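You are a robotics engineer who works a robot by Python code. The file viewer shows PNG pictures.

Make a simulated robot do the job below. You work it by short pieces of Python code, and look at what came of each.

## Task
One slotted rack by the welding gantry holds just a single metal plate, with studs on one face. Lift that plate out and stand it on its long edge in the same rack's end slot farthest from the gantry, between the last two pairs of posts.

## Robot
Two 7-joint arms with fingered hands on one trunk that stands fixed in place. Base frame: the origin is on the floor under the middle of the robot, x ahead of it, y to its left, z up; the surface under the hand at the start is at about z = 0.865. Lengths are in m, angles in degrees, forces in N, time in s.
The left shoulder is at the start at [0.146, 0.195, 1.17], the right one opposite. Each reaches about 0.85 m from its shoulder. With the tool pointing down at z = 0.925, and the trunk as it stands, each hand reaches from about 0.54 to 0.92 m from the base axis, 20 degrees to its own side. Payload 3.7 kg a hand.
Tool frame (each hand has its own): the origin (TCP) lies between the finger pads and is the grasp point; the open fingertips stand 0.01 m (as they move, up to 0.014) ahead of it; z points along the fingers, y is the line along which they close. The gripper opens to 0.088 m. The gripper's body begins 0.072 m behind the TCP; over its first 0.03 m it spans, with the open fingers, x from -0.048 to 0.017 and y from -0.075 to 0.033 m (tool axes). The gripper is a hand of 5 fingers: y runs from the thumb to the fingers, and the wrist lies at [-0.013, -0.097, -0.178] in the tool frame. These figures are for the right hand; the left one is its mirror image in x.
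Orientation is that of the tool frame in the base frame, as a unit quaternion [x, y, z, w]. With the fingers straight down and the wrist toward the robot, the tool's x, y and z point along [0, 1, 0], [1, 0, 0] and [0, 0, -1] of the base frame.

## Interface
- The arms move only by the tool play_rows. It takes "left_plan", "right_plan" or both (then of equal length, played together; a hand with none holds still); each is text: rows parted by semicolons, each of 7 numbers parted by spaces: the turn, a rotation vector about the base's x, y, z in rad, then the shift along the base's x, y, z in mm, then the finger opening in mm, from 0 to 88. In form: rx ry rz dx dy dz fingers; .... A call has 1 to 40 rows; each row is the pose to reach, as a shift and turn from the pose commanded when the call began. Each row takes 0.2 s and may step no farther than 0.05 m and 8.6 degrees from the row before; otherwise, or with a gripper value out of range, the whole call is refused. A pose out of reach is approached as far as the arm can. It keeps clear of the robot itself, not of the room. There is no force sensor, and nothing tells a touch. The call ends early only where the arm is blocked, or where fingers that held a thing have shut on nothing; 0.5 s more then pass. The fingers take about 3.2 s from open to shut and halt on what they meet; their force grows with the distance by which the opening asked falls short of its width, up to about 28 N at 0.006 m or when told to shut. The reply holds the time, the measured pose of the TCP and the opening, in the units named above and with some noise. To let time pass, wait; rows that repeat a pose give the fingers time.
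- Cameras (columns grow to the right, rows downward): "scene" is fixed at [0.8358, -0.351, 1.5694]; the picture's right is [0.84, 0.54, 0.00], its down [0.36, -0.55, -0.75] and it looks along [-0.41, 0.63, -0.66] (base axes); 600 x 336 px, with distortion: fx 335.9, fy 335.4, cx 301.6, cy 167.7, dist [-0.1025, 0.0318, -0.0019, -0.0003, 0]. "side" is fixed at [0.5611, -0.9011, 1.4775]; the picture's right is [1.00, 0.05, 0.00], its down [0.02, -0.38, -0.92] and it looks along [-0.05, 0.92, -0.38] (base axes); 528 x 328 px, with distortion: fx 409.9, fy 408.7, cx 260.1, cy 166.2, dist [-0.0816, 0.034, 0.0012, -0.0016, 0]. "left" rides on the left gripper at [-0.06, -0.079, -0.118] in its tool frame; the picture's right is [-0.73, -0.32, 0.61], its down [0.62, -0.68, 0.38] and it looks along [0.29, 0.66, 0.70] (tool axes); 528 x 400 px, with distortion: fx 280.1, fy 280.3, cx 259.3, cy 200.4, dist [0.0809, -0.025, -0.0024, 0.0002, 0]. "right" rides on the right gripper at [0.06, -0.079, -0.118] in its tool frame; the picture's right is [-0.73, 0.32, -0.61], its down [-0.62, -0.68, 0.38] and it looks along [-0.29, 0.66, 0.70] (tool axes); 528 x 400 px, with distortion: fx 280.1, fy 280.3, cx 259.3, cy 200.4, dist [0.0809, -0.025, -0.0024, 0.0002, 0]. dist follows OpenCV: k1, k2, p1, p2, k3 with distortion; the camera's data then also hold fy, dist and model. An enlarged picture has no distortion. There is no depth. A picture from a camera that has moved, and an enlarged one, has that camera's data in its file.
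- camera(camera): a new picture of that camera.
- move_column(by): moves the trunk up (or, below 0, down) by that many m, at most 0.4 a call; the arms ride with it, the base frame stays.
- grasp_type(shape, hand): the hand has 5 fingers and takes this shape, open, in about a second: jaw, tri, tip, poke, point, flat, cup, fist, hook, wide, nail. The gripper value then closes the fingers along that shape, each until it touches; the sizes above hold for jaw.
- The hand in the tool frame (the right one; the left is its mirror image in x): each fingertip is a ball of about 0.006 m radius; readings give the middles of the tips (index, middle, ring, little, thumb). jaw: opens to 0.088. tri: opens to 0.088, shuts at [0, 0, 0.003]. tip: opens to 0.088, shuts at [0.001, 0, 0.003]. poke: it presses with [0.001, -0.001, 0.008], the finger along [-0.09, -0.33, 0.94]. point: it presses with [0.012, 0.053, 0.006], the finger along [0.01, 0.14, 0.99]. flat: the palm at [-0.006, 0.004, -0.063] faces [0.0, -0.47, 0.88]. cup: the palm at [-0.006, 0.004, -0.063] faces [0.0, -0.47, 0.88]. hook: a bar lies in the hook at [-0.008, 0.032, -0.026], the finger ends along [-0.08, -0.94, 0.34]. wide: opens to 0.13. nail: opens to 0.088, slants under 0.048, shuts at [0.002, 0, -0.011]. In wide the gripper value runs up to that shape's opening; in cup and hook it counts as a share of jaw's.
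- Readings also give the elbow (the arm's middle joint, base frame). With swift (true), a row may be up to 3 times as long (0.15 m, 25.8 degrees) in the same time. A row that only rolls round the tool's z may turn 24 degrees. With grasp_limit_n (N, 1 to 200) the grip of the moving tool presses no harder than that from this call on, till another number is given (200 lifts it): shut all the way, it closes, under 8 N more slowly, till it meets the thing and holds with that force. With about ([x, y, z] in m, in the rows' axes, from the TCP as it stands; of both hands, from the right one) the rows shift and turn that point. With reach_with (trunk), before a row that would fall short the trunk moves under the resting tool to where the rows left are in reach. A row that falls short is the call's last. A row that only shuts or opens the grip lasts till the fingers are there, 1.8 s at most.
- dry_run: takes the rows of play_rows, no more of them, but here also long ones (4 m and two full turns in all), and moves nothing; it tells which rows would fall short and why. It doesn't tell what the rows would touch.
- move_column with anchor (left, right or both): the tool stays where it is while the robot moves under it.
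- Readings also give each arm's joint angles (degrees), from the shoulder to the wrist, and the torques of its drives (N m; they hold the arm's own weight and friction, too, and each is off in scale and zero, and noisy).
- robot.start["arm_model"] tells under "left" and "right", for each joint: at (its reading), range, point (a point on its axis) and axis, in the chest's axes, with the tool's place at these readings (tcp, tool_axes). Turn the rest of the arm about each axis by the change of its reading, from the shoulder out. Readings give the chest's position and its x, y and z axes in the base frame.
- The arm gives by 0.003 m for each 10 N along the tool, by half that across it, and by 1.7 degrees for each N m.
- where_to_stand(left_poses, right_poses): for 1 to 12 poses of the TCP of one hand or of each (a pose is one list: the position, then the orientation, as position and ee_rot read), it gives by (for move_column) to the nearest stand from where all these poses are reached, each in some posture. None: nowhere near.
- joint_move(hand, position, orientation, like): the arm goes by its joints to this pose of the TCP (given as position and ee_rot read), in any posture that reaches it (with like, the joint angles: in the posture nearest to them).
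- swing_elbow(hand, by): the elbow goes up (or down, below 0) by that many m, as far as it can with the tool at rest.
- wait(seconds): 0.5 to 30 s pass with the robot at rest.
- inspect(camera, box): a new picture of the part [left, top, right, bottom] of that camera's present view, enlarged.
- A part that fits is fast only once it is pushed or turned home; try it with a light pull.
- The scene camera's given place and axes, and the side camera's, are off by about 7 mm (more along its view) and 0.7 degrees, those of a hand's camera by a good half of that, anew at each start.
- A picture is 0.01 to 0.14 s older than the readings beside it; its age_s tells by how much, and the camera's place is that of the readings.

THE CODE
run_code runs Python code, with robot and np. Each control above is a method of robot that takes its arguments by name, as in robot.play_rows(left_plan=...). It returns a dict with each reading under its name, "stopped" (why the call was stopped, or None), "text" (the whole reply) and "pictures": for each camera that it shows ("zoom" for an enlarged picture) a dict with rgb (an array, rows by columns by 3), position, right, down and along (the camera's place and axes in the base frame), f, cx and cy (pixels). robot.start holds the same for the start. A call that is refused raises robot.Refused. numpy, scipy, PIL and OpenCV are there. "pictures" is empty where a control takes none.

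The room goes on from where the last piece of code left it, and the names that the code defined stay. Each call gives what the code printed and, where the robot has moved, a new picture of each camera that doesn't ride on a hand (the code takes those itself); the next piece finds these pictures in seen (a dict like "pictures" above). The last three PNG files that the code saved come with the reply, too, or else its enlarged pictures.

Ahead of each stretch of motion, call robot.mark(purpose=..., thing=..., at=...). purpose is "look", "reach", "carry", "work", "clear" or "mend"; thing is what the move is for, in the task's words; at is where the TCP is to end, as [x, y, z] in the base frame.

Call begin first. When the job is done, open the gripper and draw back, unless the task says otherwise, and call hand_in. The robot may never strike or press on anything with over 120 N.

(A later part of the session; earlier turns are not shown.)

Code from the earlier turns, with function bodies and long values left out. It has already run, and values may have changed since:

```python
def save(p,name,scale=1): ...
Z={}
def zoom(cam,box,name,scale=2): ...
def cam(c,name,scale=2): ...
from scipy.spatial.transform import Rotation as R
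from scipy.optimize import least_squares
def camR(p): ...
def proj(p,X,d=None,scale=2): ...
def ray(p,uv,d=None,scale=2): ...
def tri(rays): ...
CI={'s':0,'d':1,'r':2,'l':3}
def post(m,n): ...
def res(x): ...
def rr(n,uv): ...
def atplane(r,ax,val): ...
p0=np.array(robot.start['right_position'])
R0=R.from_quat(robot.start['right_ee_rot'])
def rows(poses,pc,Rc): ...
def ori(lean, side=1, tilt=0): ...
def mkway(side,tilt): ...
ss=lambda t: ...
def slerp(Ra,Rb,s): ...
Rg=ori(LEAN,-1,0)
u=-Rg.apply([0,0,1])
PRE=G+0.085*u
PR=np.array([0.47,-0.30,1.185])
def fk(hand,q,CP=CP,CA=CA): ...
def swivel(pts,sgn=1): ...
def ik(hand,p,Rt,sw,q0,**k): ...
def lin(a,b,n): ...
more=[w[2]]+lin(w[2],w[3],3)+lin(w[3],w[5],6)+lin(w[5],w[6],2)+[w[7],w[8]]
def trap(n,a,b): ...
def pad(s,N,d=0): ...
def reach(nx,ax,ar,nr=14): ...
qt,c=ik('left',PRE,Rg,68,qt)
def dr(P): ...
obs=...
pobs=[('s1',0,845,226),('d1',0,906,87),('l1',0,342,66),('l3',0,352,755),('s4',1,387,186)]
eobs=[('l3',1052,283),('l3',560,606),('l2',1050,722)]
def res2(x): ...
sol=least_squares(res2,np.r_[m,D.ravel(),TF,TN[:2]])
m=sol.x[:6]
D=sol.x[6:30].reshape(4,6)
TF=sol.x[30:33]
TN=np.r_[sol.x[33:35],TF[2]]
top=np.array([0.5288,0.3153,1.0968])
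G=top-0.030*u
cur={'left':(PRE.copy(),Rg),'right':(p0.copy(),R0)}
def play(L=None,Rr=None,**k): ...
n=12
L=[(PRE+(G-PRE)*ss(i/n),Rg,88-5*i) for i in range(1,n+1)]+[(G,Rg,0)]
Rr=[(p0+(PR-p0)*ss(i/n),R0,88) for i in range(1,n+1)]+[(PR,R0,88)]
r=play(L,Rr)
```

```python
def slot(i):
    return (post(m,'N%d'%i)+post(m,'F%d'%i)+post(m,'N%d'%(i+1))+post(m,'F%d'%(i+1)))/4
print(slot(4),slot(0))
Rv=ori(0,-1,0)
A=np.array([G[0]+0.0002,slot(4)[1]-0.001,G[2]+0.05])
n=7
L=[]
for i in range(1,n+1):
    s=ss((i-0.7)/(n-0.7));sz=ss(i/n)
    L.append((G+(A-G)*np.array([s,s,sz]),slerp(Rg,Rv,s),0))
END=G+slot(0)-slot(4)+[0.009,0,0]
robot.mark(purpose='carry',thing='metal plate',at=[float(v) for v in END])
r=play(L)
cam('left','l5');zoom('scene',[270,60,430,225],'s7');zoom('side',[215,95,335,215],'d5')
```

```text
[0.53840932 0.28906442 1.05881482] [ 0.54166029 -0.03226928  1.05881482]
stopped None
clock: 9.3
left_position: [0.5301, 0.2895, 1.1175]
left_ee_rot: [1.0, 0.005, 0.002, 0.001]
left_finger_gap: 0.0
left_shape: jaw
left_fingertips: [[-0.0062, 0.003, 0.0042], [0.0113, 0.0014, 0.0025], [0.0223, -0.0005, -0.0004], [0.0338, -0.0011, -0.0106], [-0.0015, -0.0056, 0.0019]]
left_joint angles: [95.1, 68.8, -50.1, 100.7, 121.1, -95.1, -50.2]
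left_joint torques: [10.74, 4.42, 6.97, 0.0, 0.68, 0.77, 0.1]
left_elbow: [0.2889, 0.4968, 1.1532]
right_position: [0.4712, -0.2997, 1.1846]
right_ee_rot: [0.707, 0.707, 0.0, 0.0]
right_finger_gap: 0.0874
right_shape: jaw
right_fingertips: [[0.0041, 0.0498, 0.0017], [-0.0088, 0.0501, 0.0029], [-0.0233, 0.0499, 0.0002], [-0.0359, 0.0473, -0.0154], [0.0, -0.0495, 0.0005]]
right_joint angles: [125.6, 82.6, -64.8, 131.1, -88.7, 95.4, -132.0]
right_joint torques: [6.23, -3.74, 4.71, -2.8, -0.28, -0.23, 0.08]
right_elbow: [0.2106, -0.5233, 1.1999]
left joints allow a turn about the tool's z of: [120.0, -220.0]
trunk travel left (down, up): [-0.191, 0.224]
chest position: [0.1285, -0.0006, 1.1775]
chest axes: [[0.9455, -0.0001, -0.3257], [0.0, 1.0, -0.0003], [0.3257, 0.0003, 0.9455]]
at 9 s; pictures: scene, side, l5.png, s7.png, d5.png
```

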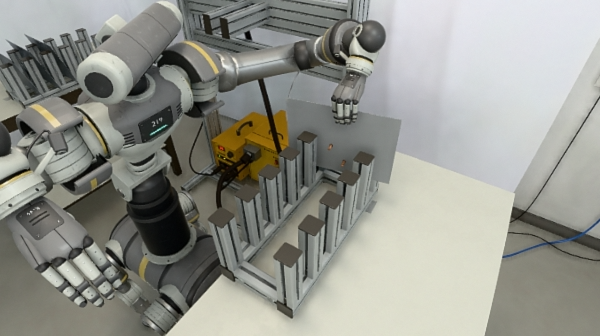

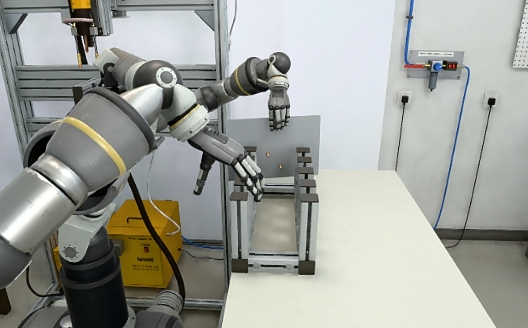

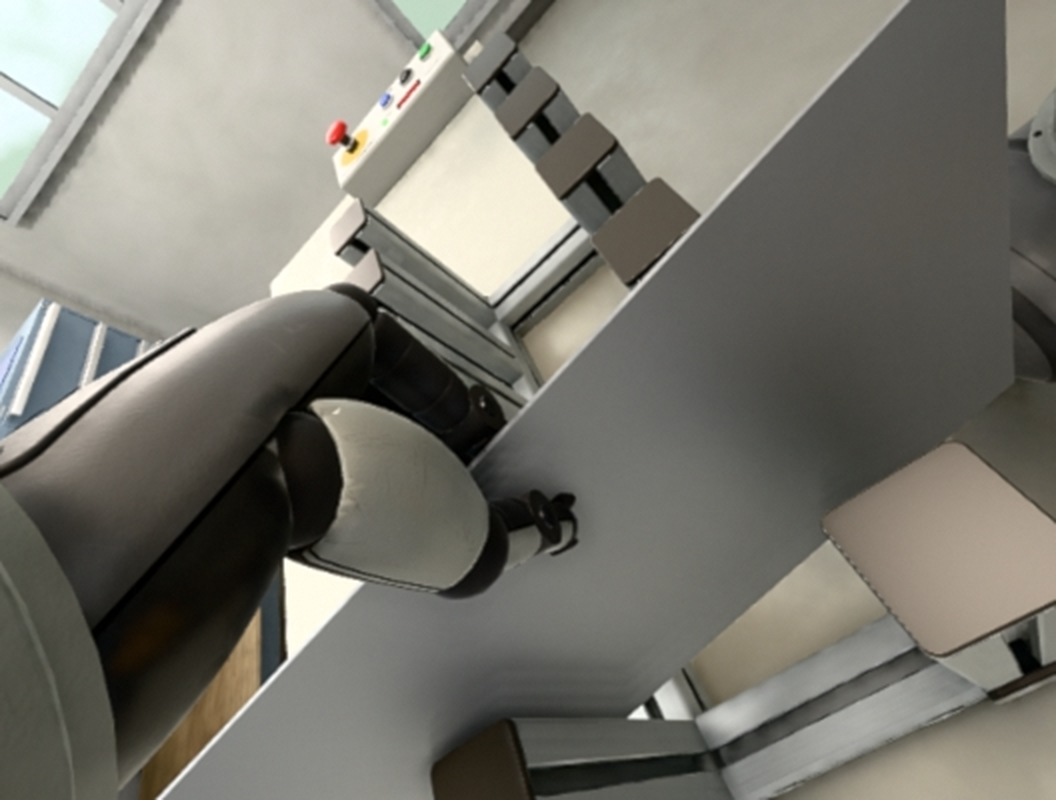

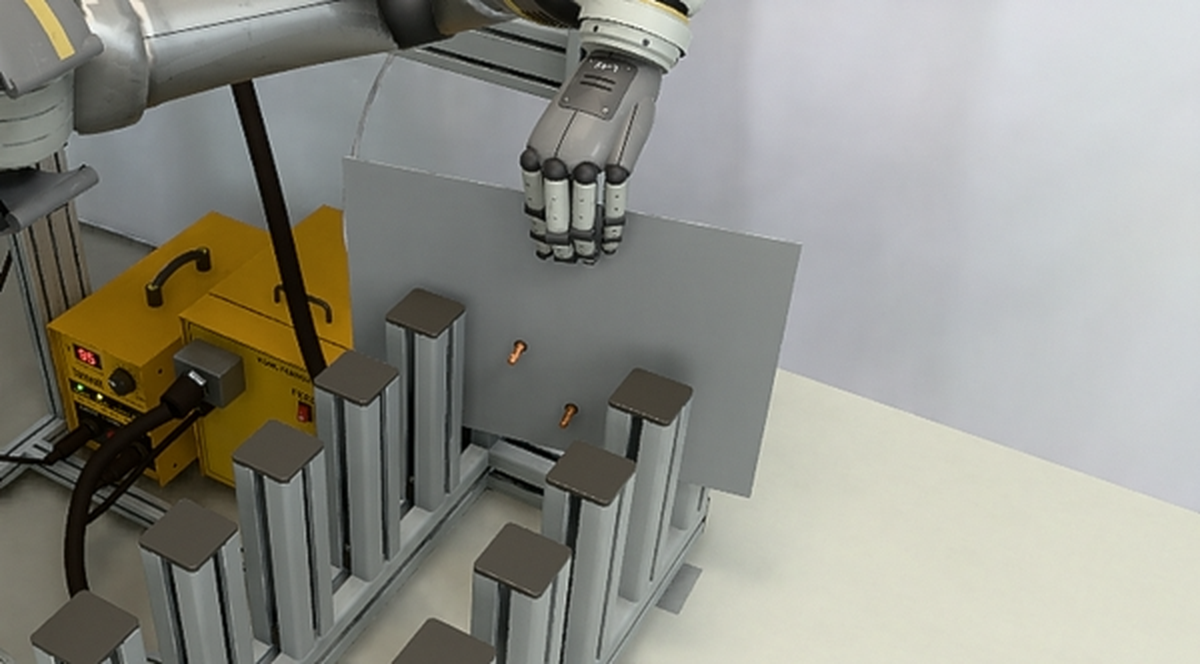

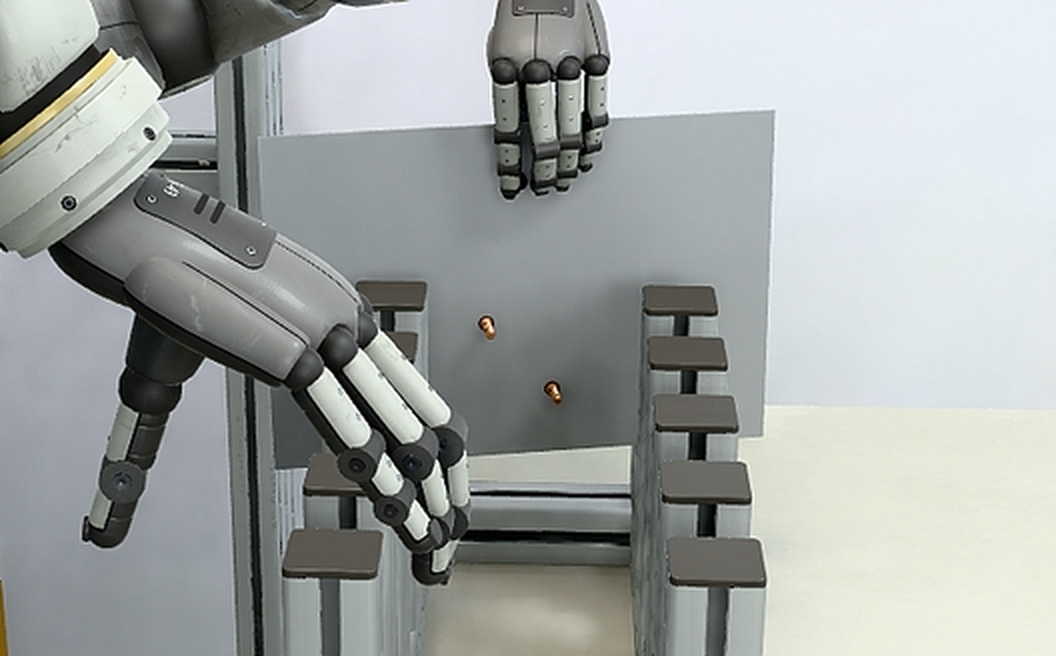

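```python
PW,PH=0.290,0.200
COR={'TF':[PW/2,0,0],'TN':[-PW/2,0,0],'BF':[PW/2,0,-PH],'BN':[-PW/2,0,-PH]}
def fitplate(po,eo=[],x0=None):
    def f(x):
        Rp=R.from_euler('ZXY',x[3:],degrees=True);r=[]
        P={k:x[:3]+Rp.apply(v) for k,v in COR.items()}
        for o in po: r+=list((proj(Z[o[0]],P[o[1]],D[CI[o[0][0]]])[0]-o[2:])/1.5)
        for o in eo:
            c,v=ray(Z[o[0]],o[3:],D[CI[o[0][0]]]);n=np.cross(v,P[o[1]]-P[o[2]]);n/=np.linalg.norm(n);r.append((P[o[1]]-c)@n/0.001)
        return np.array(r)
    s=least_squares(f,np.r_[cur['left'][0]+[0,0,.03],0,0,0] if x0 is None else x0);x=s.x
    Rp=R.from_euler('ZXY',x[3:],degrees=True)
    print('top mid',x[:3].round(4),'yaw,roll(x),pitch(y)',x[3:].round(2),'res',s.fun.round(1))
    for k,v in COR.items(): print(' ',k,(x[:3]+Rp.apply(v)).round(4))
    return x[:3],Rp
pp,Rp=fitplate([('s7','TN',343,156),('s7','TF',801,243),('s7','BF',750,497),('d5','TN',259,137),('d5','TF',775,110),('d5','BF',763,435),('d5','BN',275,469),('l5','BN',1014,381)],[('l5','TN','TF',908,0),('l5','TN','TF',161,798),('l5','TN','BN',1005,20)])
def clear(pp,Rp,i):
    nrm=Rp.apply([0,1,0]);a=np.array([np.cos(m[3]),np.sin(m[3]),0]);b=np.array([-a[1],a[0],0])
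    for nme,sg in (('N%d'%i,1),('F%d'%i,1),('N%d'%(i+1),-1),('F%d'%(i+1),-1)):
        o=[]
        for z in (m[2],min(m[2],max(0.903,pp[2]-PH))):
            c=post(m,nme);c[2]=z
            o.append(min(-sg*((c+b*sg*0.02+a*k*0.017)-pp)@nrm for k in (-1,1)))
        print(nme,np.round(np.array(o)*1000,1),end='; ')
    print()
clear(pp,Rp,4)
zoom('left',[200,180,340,300],'l6')
```

```text
top mid [0.5287 0.2866 1.1474] yaw,roll(x),pitch(y) [10.55  0.3  -1.28] res [-0.9  1.2  0.1  1.  -0.1  0.5 -0.6 -0.7  0.8 -1.4  0.5 -0.3  0.8 -0.2
  0.5 -0.6  0.2  1.1  0.2]
  TF [0.6712 0.3132 1.1506]
  TN [0.3862 0.2601 1.1442]
  BF [0.6754 0.315  0.9507]
  BN [0.3904 0.262  0.9442]
N4 [2.9 3.5]; F4 [30.6 31.2]; N5 [31.  30.4]; F5 [3.2 2.6];
at 9 s; pictures: l6.png
```

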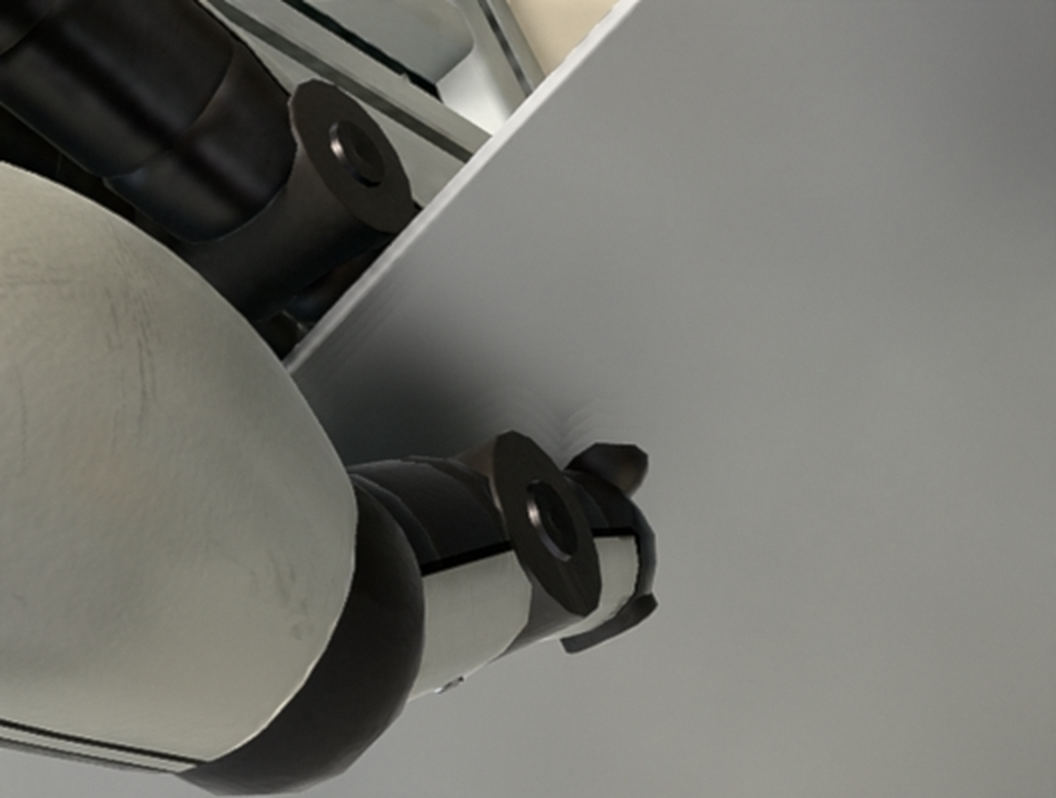

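```python
Rv2=R.from_rotvec([0,0,np.radians(-10.5)])*Rv
B=A+[0,0.002,0.045]
n=5
L=[(A+(B-A)*ss(i/n),slerp(Rv,Rv2,ss(i/n)),0) for i in range(1,n+1)]
r=play(L)
cam('left','l7');zoom('scene',[270,50,430,215],'s8');zoom('side',[215,85,335,205],'d6')
```

```text
stopped None
clock: 10.5
left_position: [0.5313, 0.2894, 1.1625]
left_ee_rot: [0.996, -0.087, -0.001, 0.001]
left_finger_gap: 0.0
left_shape: jaw
left_fingertips: [[-0.0051, 0.003, 0.0044], [0.0113, 0.0014, 0.0025], [0.0231, -0.0016, -0.0003], [0.0349, -0.001, -0.0096], [-0.0015, -0.0056, 0.0019]]
left_joint angles: [102.4, 62.4, -50.4, 92.9, 124.8, -106.5, -54.9]
left_joint torques: [11.19, 1.71, 6.66, 0.02, 0.78, 0.74, 0.06]
left_elbow: [0.3218, 0.4793, 1.1703]
right_position: [0.4712, -0.2998, 1.1845]
right_ee_rot: [0.707, 0.707, -0.001, -0.001]
right_finger_gap: 0.0874
right_shape: jaw
right_fingertips: [[0.0041, 0.0498, 0.0017], [-0.0088, 0.0501, 0.0029], [-0.0233, 0.0499, 0.0002], [-0.0359, 0.0473, -0.0154], [0.0, -0.0495, 0.0005]]
right_joint angles: [125.5, 82.6, -64.9, 131.1, -88.8, 95.3, -132.0]
right_joint torques: [6.62, -4.12, 4.6, -2.9, -0.29, -0.24, 0.08]
right_elbow: [0.2108, -0.5218, 1.1992]
left joints allow a turn about the tool's z of: [100.0, -240.0]
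trunk travel left (down, up): [-0.191, 0.224]
chest position: [0.128, -0.0007, 1.178]
chest axes: [[0.946, 0.0, -0.3241], [0.0, 1.0, -0.0002], [0.3241, 0.0002, 0.946]]
at 11 s; pictures: scene, side, l7.png, s8.png, d6.png
```

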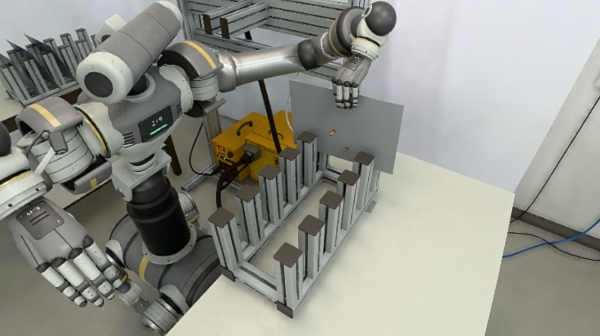

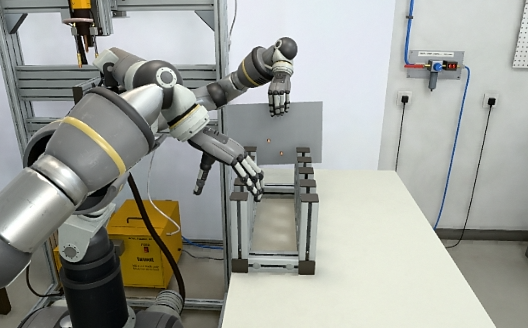

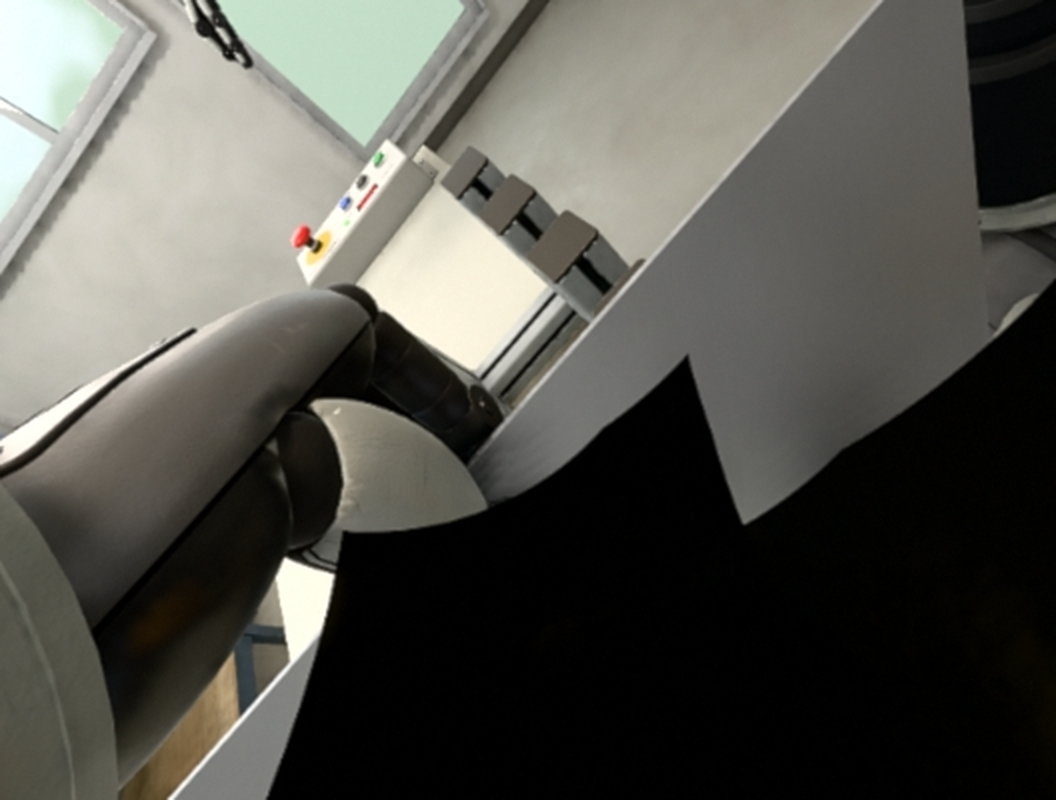

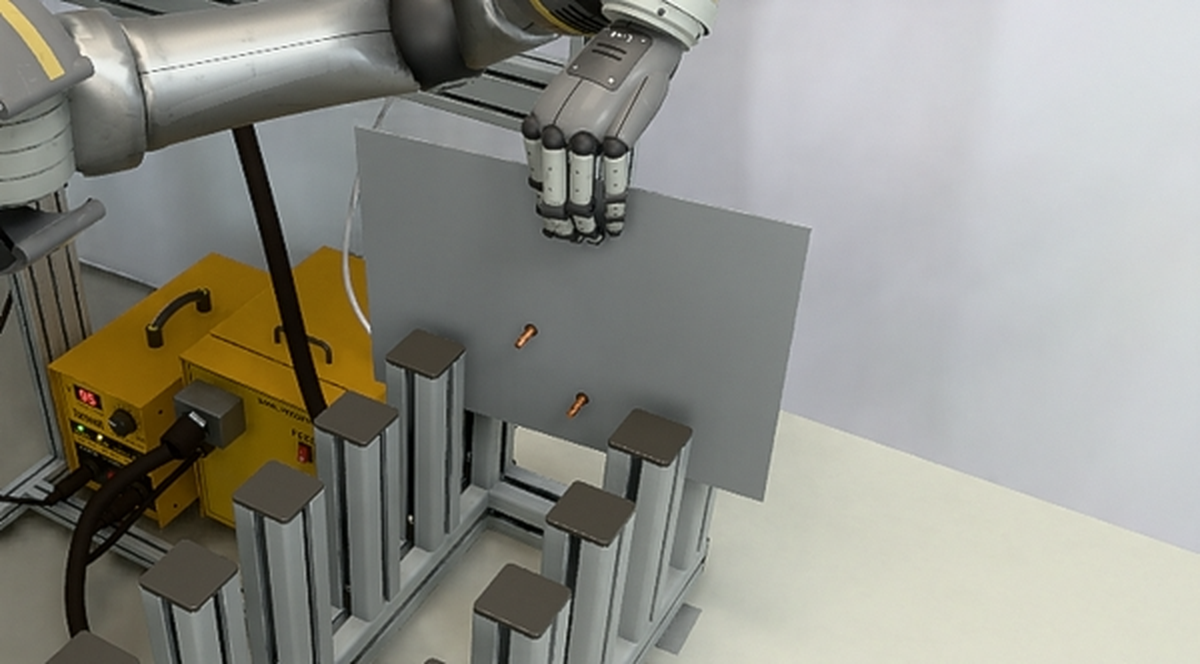

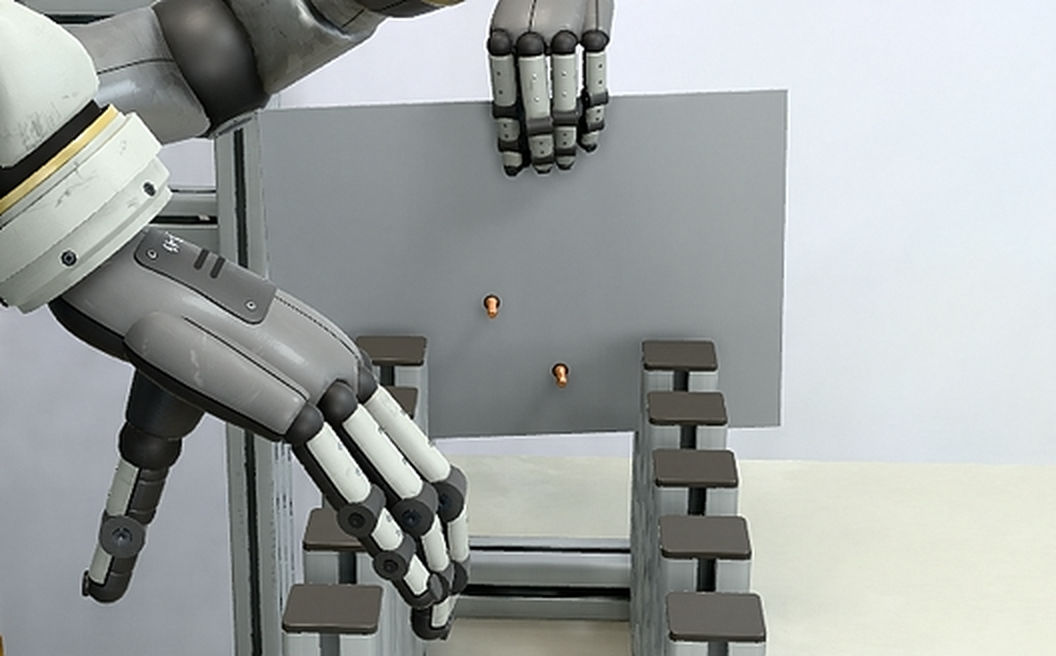

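```python
pp,Rp=fitplate([('s8','TN',355,125),('s8','TF',811,228),('s8','BF',763,501),('d6','TN',258,111),('d6','TF',787,89),('d6','BF',780,426)],[('l7','TN','TF',880,0),('l7','TN','TF',170,798),('l7','TN','BN',964,20),('l7','TN','BN',986,300)])
clear(pp,Rp,4)
def camdist(q,**k):
    p,rot,pts=fk('left',q,**k);c=p+rot.apply([-0.06,-0.079,-0.118]);a=pts[4]-pts[5];a/=np.linalg.norm(a)
    return np.linalg.norm(np.cross(c-pts[5],a))
qn=np.array(r['left_joint angles']);print('swivel',swivel(fk('left',qn)[2]),camdist(qn),camdist(np.array([95.1, 68.8, -50.1, 100.7, 121.1, -95.1, -50.2])))
Rv3=R.from_rotvec([0,0,np.radians(-12)])*Rv
qq=qn
for p in ([.53,.29,1.163],[.53,.29,1.26],[.535,.13,1.26],[.54,-.03,1.26],[.54,-.03,1.1]):
    print(p)
    for sw in (60,70,80,90,100):
        q,c=ik('left',np.array(p),Rv3,sw,qq);print('  ',sw,q.round(),round(camdist(q),3),fk('left',q)[2][3].round(3))
zoom('side',[235,25,325,120],'d7');zoom('scene',[305,0,415,110],'s9')
```

```text
top mid [0.5292 0.2862 1.1917] yaw,roll(x),pitch(y) [ 3.08  1.75 -2.41] res [-0.5  1.2 -1.   0.6 -0.1  0.4 -0.5 -1.6  0.8 -0.6  0.6 -0.8  0.4  1.2
 -0.2  0.1]
  TF [0.6739 0.2938 1.1978]
  TN [0.3845 0.2786 1.1857]
  BF [0.6819 0.3003 0.9981]
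  BN [0.3926 0.2851 0.9859]
N4 [17.6 19.6]; F4 [24.6 26.6]; N5 [21.2 19.2]; F5 [14.2 12.2]; 
swivel 62.35734909672488 0.04304505396589783 0.06005753375901122
[0.53, 0.29, 1.163]
   60 [ 100.   61.  -47.   93.  124. -109.  -55.] 0.04 [0.327 0.476 1.163]
   70 [ 113.   65.  -65.   93.  129. -103.  -60.] 0.045 [0.31  0.485 1.195]
   80 [129.  67. -88.  93. 135. -97. -65.] 0.05 [0.295 0.488 1.228]
   90 [ 147.   66. -111.   93.  141.  -92.  -70.] 0.056 [0.282 0.486 1.262]
   100 [ 160.   62. -130.   93.  148.  -88.  -77.] 0.061 [0.271 0.478 1.296]
[0.53, 0.29, 1.26]
   60 [ 122.   57.  -60.   80.  131. -114.  -52.] 0.036 [0.343 0.457 1.233]
   70 [ 133.   59.  -77.   80.  137. -110.  -57.] 0.037 [0.324 0.464 1.258]
   80 [ 145.   59.  -95.   80.  142. -105.  -63.] 0.039 [0.306 0.465 1.285]
   90 [ 157.   58. -113.   80.  149. -101.  -68.] 0.043 [0.291 0.461 1.312]
   100 [ 166.   55. -129.   80.  155.  -98.  -74.] 0.047 [0.277 0.451 1.34 ]
[0.535, 0.13, 1.26]
   60 [ 117.   40.  -53.   89.  125. -104.  -34.] 0.065 [0.413 0.388 1.228]
   70 [125.  43. -65.  89. 131. -98. -38.] 0.066 [0.395 0.402 1.255]
   80 [134.  45. -79.  89. 137. -92. -43.] 0.068 [0.376 0.41  1.284]
   90 [143.  46. -93.  89. 144. -88. -49.] 0.069 [0.357 0.412 1.313]
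   100 [ 153.   45. -107.   89.  151.  -84.  -55.] 0.07 [0.338 0.407 1.343]
[0.54, -0.03, 1.26]
   60 [116.  17. -51.  83. 112. -99. -23.] 0.078 [0.467 0.267 1.231]
   70 [122.  20. -60.  83. 119. -92. -26.] 0.08 [0.457 0.285 1.257]
   80 [128.  23. -70.  83. 126. -87. -29.] 0.081 [0.444 0.298 1.284]
   90 [135.  25. -80.  83. 134. -81. -34.] 0.082 [0.428 0.306 1.313]
   100 [142.  25. -91.  83. 142. -77. -39.] 0.083 [0.411 0.308 1.341]
[0.54, -0.03, 1.1]
   60 [ 96.  23. -54. 100. 100. -89. -25.] 0.082 [0.459 0.302 1.119]
   70 [103.  27. -64. 100. 106. -81. -27.] 0.086 [0.456 0.32  1.154]
   80 [111.  29. -74. 100. 113. -74. -30.] 0.089 [0.45  0.333 1.191]
   90 [120.  31. -85. 100. 120. -67. -34.] 0.091 [0.443 0.339 1.229]
   100 [128.  31. -97. 100. 129. -60. -39.] 0.093 [0.433 0.338 1.267]
at 11 s; pictures: d7.png, s9.png
```

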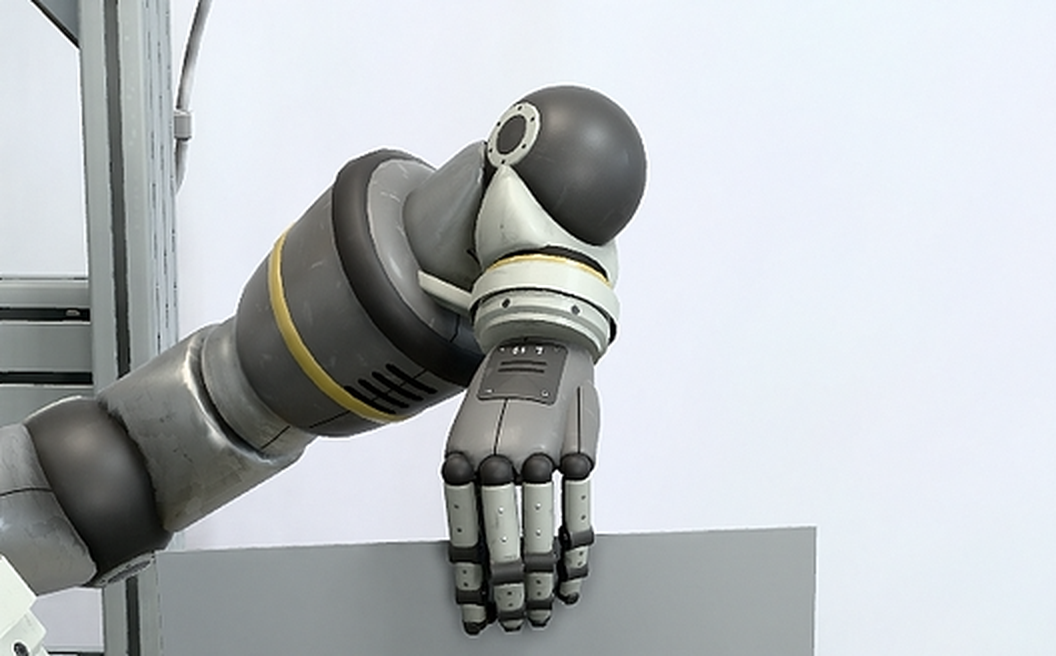

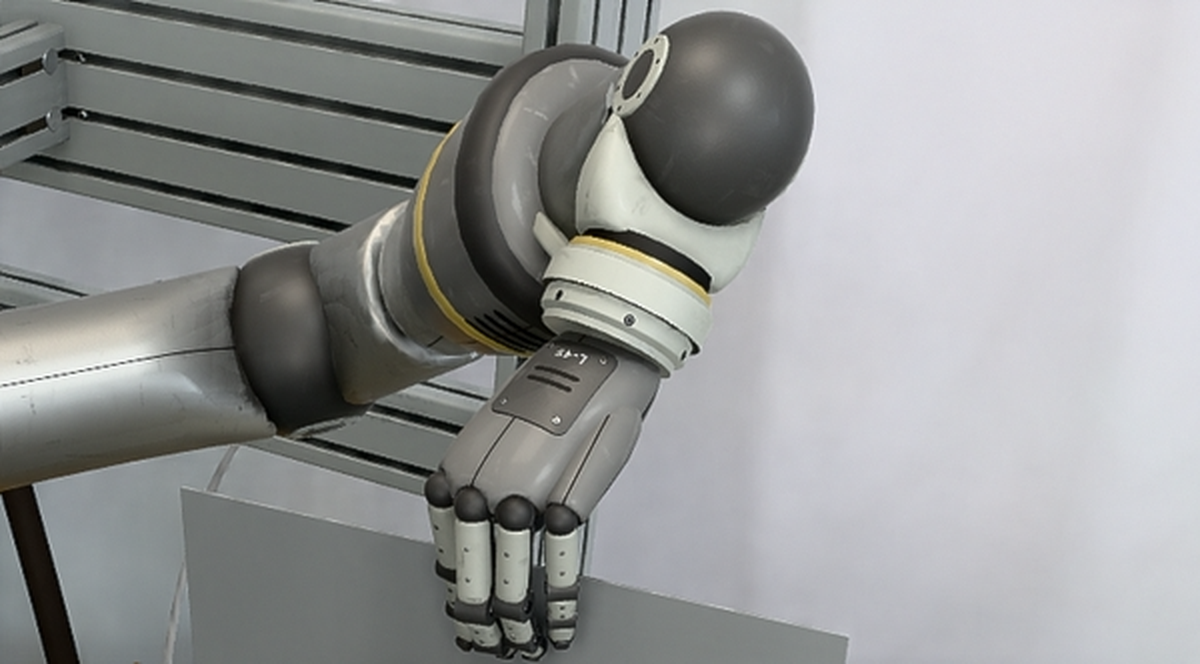

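```python
Z['sS']=seen['scene'];Z['dS']=seen['side']
print('head end cap',tri([ray(Z['sS'],(96,84),D[0],1),ray(Z['dS'],(148,84),D[1],1)]))
Rv3=R.from_rotvec([0,0,np.radians(-13)])*Rv
C=np.array([slot(0)[0]-0.002,slot(0)[1]+0.001,1.256])
N=21
L=[]
for i in range(1,N+1):
    sz=ss(i/8);s=ss((i-6)/15);sd=ss((i-15)/6)
    p=B+(C-B)*np.array([s,s,0]);p[2]=B[2]+(1.270-B[2])*sz+(C[2]-1.270)*sd
    L.append((p,slerp(Rv2,Rv3,s),0))
for p,_,_ in L: print(p.round(3),round(p[2]-B[2]+0.988-m[2],3))
print(robot.dry_run(left_plan=rows(L+[(C-[0,0,.18],Rv3,0)],*cur['left']))['text'])
```

```text
head end cap (array([ 0.29230997, -0.12750053,  1.32499233]), [np.float64(0.001153101605773905), np.float64(0.0011531016057737755)])
[0.529 0.29  1.167] -0.066
[0.529 0.29  1.179] -0.054
[0.529 0.29  1.197] -0.037
[0.529 0.29  1.216] -0.017
[0.529 0.29  1.236] 0.003
[0.529 0.29  1.253] 0.02
[0.529 0.286 1.265] 0.032
[0.53  0.274 1.27 ] 0.037
[0.53  0.257 1.27 ] 0.037
[0.531 0.234 1.27 ] 0.037
[0.532 0.207 1.27 ] 0.037
[0.533 0.177 1.27 ] 0.037
[0.534 0.145 1.27 ] 0.037
[0.535 0.113 1.27 ] 0.037
[0.536 0.082 1.27 ] 0.037
[0.537 0.052 1.269] 0.035
[0.538 0.025 1.266] 0.033
[0.539 0.002 1.263] 0.03
[ 0.539 -0.016  1.26 ] 0.026
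[ 0.54  -0.027  1.257] 0.024
[ 0.54  -0.031  1.256] 0.023
every row is in reach
left fingertips at the last pose, as now bent (base frame): [[0.534, -0.033, 1.072], [0.55, -0.035, 1.074], [0.563, -0.034, 1.076], [0.574, -0.038, 1.086], [0.54, -0.026, 1.074]]
at 11 s; pictures: scene, side
```

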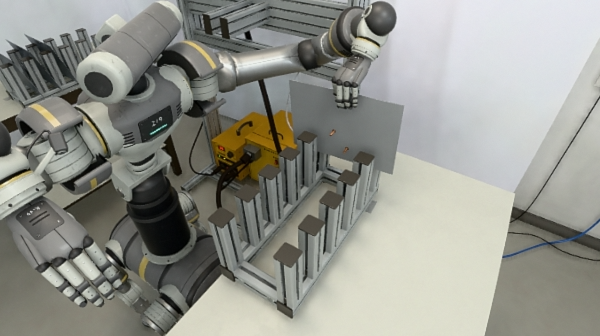

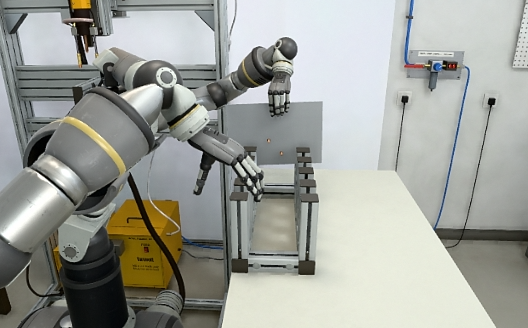

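```python
r=play(L)
cam('left','l8');zoom('scene',[150,70,400,300],'s10');zoom('side',[195,70,355,220],'d8')
```

```text
stopped None
clock: 15.2
left_position: [0.5395, -0.0308, 1.257]
left_ee_rot: [0.994, -0.109, 0.0, -0.001]
left_finger_gap: 0.0
left_shape: jaw
left_fingertips: [[-0.0051, 0.003, 0.0044], [0.0113, 0.0014, 0.0025], [0.0229, -0.0012, 0.0002], [0.0349, -0.001, -0.0096], [-0.0001, -0.0047, 0.0024]]
left_joint angles: [124.4, 21.2, -64.7, 83.1, 122.0, -89.8, -28.2]
left_joint torques: [14.0, 0.7, 6.99, -0.96, 0.47, 1.42, 0.11]
left_elbow: [0.4519, 0.2888, 1.2628]
right_position: [0.4714, -0.3, 1.1843]
right_ee_rot: [0.707, 0.707, -0.001, -0.001]
right_finger_gap: 0.0874
right_shape: jaw
right_fingertips: [[0.0041, 0.0498, 0.0017], [-0.0088, 0.0501, 0.0029], [-0.0233, 0.0499, 0.0002], [-0.0359, 0.0473, -0.0154], [0.0, -0.0495, 0.0005]]
right_joint angles: [125.6, 82.6, -64.8, 131.1, -88.6, 95.5, -132.0]
right_joint torques: [6.76, -3.92, 4.71, -2.63, -0.31, -0.23, 0.09]
right_elbow: [0.2109, -0.5214, 1.2003]
left joints allow a turn about the tool's z of: [60.0, -200.0]
trunk travel left (down, up): [-0.191, 0.224]
chest position: [0.1283, -0.0003, 1.1755]
chest axes: [[0.9452, 0.0, -0.3264], [0.0, 1.0, 0.0], [0.3264, 0.0, 0.9452]]
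at 15 s; pictures: scene, side, l8.png, s10.png, d8.png
```

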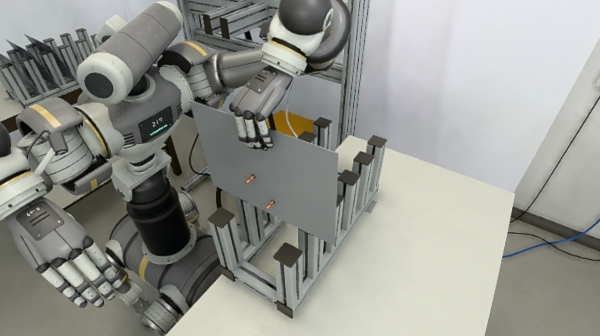

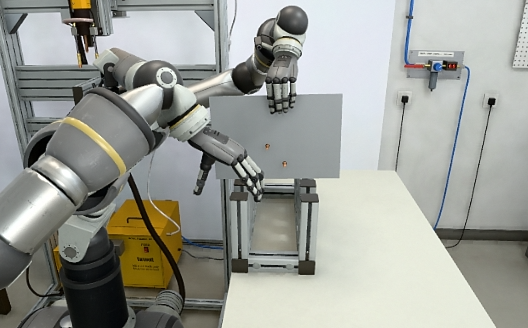

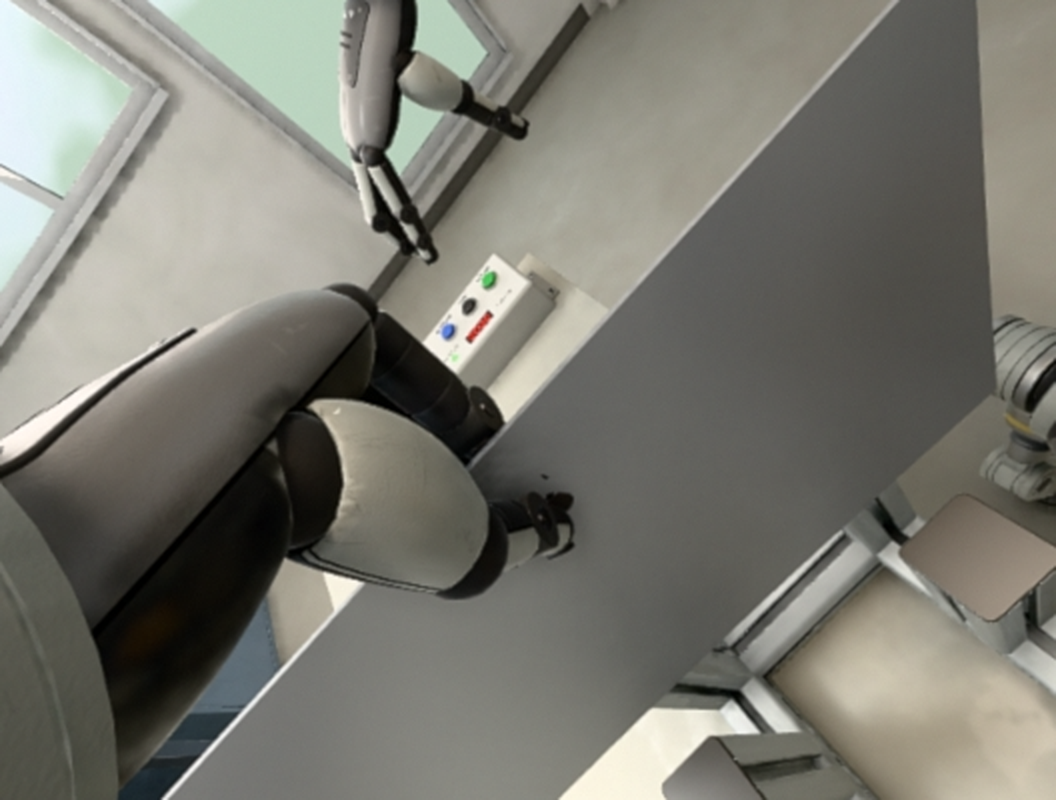

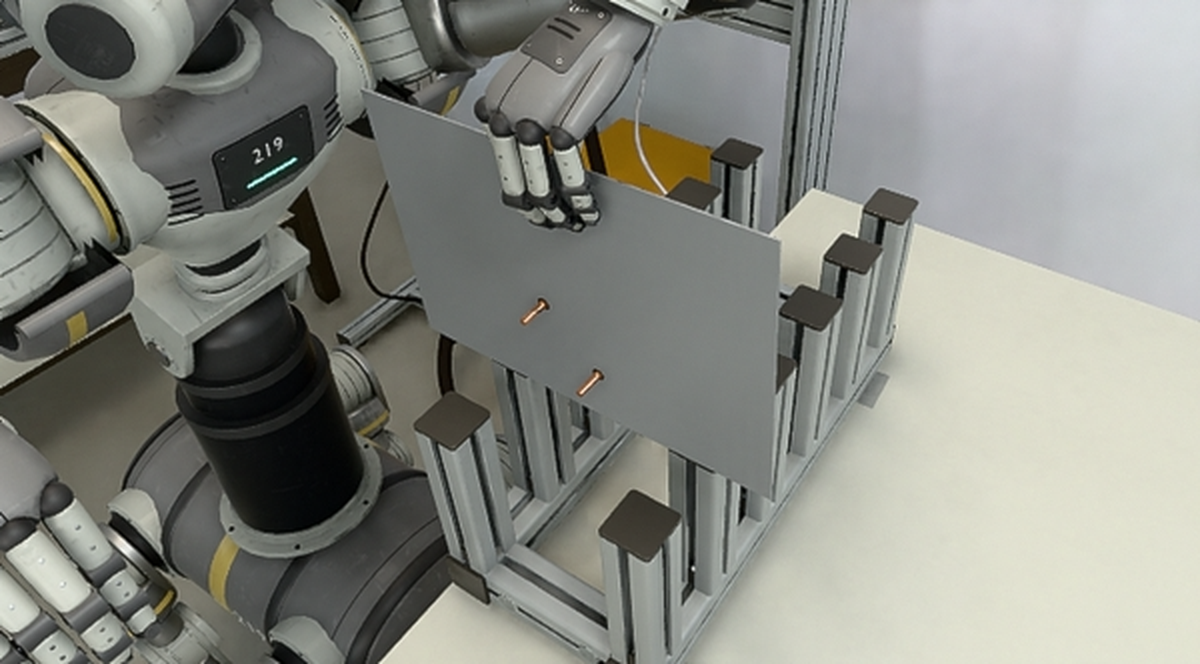

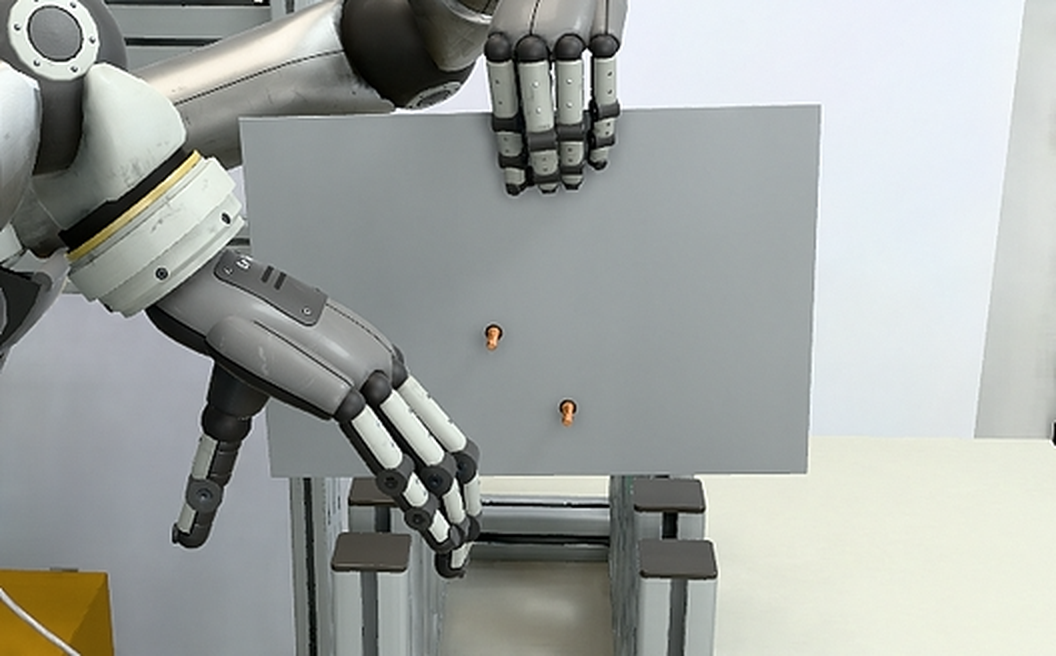

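```python
pp,Rp=fitplate([('s10','TN',361,88),('s10','TF',780,241),('s10','BF',774,502),('s10','BN',429,325),('d8','TN',240,118),('d8','TF',821,104),('d8','BF',807,472),('d8','BN',271,477),('l8','BN',995,394)],[('l8','TN','TF',893,0),('l8','TN','TF',164,798),('l8','TN','BN',977,20),('l8','BF','BN',561,798)])
clear(pp,Rp,0)
print(proj(Z['l8'],post(m,'N1'),D[3]),'seen (983,555)')
for nme in ('N0','F0','N5','F5'): print(nme,proj(Z['s10'],post(m,nme),D[0]))
print('stud',tri([rr('s10',(524,321)),rr('d8',(493,346))]),tri([rr('s10',(581,393)),rr('d8',(567,422))]))
```

```text
top mid [ 0.5392 -0.0329  1.285 ] yaw,roll(x),pitch(y) [-0.84  1.23 -2.42] res [ 0.4  1.4 -1.1 -0.1 -1.7 -2.1  3.   2.   0.3 -0.3  1.2 -0.5  1.2  0.4
  2.  -0.3  0.8 -3.7  0.8  1.  -0.4  0.2]
  TF [ 0.6841 -0.0352  1.2911]
  TN [ 0.3944 -0.0307  1.2789]
  BF [ 0.6926 -0.031   1.0913]
  BN [ 0.4029 -0.0265  1.0791]
N0 [25.9 25.9]; F0 [21.9 21.9]; N1 [13.6 13.6]; F1 [17.5 17.5]; 
[[977.15086124 552.79234585]] seen (983,555)
N0 [[452.08731746 419.2019437 ]]
F0 [[639.84963678 523.81392671]]
N5 [[737.26089112 152.95502773]]
F5 [[890.64141467 205.65395175]]
stud (array([ 0.52330956, -0.0494096 ,  1.1664907 ]), [np.float64(0.0004872798045172706), np.float64(0.00048727980451718575)]) (array([ 0.56276743, -0.04827762,  1.12427032]), [np.float64(0.0001276594599744896), np.float64(0.0001276594599746373)])
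at 15 s; pictures: none, as the robot has not moved
```

```python
Rrel=Rv3.inv()*Rp                       # plate axes in the tool
def toolR(lean): return R.from_euler('ZXY',[np.degrees(m[3]),-lean,0],degrees=True)*Rrel.inv()
E=np.array([slot(0)[0]-0.001,slot(0)[1]+0.0198,1.0688]);RE=toolR(11)
N=16;L=[]
for i in range(1,N+1):
    sz=ss(i/N);s1=ss(i/5);s2=ss((i-7)/8)
    p=np.array([C[0]+(E[0]-C[0])*sz,C[1]+(E[1]-C[1])*s2,C[2]+(E[2]-C[2])*sz])
    Rt=slerp(slerp(Rv3,toolR(0),s1),RE,s2)
    L.append((p,Rt,0))
    ppi=p+(Rt*Rv3.inv()).apply(pp-C);print(p.round(4),'bottom z',(ppi+(Rt*Rrel).apply([0,0,-PH]))[2].round(4),end=' ');clear(ppi,Rt*Rrel,0)
robot.mark(purpose='carry',thing='metal plate',at=[float(v) for v in E])
r=play(L)
cam('left','l9');zoom('scene',[170,140,370,330],'s11');zoom('side',[195,130,355,285],'d9')
```

```text
[ 0.5397 -0.0313  1.2539] bottom z 1.0831 N0 [25.3 25.3]; F0 [21.7 21.7]; N1 [14.3 14.3]; F1 [17.9 17.9]; 
[ 0.5397 -0.0313  1.248 ] bottom z 1.0771 N0 [23.8 23.8]; F0 [21.2 21.2]; N1 [16. 16.]; F1 [18.6 18.6]; 
[ 0.5398 -0.0313  1.2387] bottom z 1.0678 N0 [22. 22.]; F0 [20.6 20.6]; N1 [18. 18.]; F1 [19.4 19.4]; 
[ 0.5398 -0.0313  1.2268] bottom z 1.0558 N0 [20.7 20.7]; F0 [20.3 20.3]; N1 [19.6 19.6]; F1 [20. 20.]; 
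[ 0.5399 -0.0313  1.2126] bottom z 1.0416 N0 [20.2 20.2]; F0 [20.2 20.2]; N1 [20.2 20.2]; F1 [20.2 20.2]; 
[ 0.54   -0.0313  1.1968] bottom z 1.0258 N0 [20.2 20.2]; F0 [20.2 20.2]; N1 [20.2 20.2]; F1 [20.2 20.2]; 
[ 0.5401 -0.0313  1.1799] bottom z 1.0089 N0 [20.2 20.2]; F0 [20.2 20.2]; N1 [20.2 20.2]; F1 [20.2 20.2]; 
[ 0.5402 -0.0305  1.1624] bottom z 0.9914 N0 [20.1 19.5]; F0 [20.1 19.5]; N1 [20.2 20.8]; F1 [20.2 20.8]; 
[ 0.5403 -0.0283  1.1449] bottom z 0.9741 N0 [20.5 17.9]; F0 [20.5 17.9]; N1 [19.8 22.4]; F1 [19.8 22.4]; 
[ 0.5403 -0.0253  1.128 ] bottom z 0.9574 N0 [21.8 15.7]; F0 [21.8 15.7]; N1 [18.4 24.6]; F1 [18.4 24.6]; 
[ 0.5404 -0.0219  1.1122] bottom z 0.9421 N0 [24.3 13. ]; F0 [24.3 13. ]; N1 [15.9 27.1]; F1 [15.9 27.1]; 
[ 0.5405 -0.0184  1.098 ] bottom z 0.9287 N0 [27.6 10.3]; F0 [27.6 10.3]; N1 [12.4 29.7]; F1 [12.4 29.7]; 
[ 0.5406 -0.0154  1.0861] bottom z 0.9175 N0 [31.1  7.9]; F0 [31.1  7.9]; N1 [ 8.7 31.9]; F1 [ 8.7 31.9]; 
[ 0.5406 -0.0133  1.0768] bottom z 0.9089 N0 [34.2  6.2]; F0 [34.2  6.2]; N1 [ 5.5 33.5]; F1 [ 5.5 33.5]; 
[ 0.5406 -0.0125  1.0709] bottom z 0.9032 N0 [35.9  6.2]; F0 [35.9  6.2]; N1 [ 3.7 33.4]; F1 [ 3.7 33.4]; 
[ 0.5407 -0.0125  1.0688] bottom z 0.9011 N0 [36.3  6.6]; F0 [36.3  6.6]; N1 [ 3.3 33. ]; F1 [ 3.3 33. ]; 
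stopped None
clock: 18.5
left_position: [0.5397, -0.0128, 1.0717]
left_ee_rot: [0.989, -0.096, -0.009, 0.11]
left_finger_gap: 0.0
left_shape: jaw
left_fingertips: [[-0.0051, 0.003, 0.0044], [0.0113, 0.0014, 0.0025], [0.0229, -0.0012, 0.0002], [0.0349, -0.001, -0.0096], [0.0003, -0.0056, 0.0022]]
left_joint angles: [97.6, 36.1, -65.8, 104.0, 113.8, -67.9, -36.8]
left_joint torques: [11.31, 1.05, 5.47, 0.74, 0.11, 0.86, 0.0]
left_elbow: [0.4281, 0.3673, 1.1241]
right_position: [0.4709, -0.2998, 1.1842]
right_ee_rot: [0.707, 0.707, -0.001, -0.001]
right_finger_gap: 0.0874
right_shape: jaw
right_fingertips: [[0.0041, 0.0498, 0.0017], [-0.0088, 0.0501, 0.0029], [-0.0233, 0.0499, 0.0002], [-0.0359, 0.0473, -0.0154], [0.0, -0.0495, 0.0005]]
right_joint angles: [125.5, 82.6, -64.9, 131.1, -88.7, 95.4, -132.0]
right_joint torques: [7.3, -4.21, 5.31, -2.73, -0.24, -0.12, 0.08]
right_elbow: [0.2109, -0.5214, 1.2003]
left joints allow a turn about the tool's z of: [140.0, -230.0]
trunk travel left (down, up): [-0.191, 0.224]
chest position: [0.1276, 0.0012, 1.1767]
chest axes: [[0.9458, -0.0001, -0.3248], [0.0, 1.0, -0.0002], [0.3248, 0.0002, 0.9458]]
at 19 s; pictures: scene, side, l9.png, s11.png, d9.png
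```

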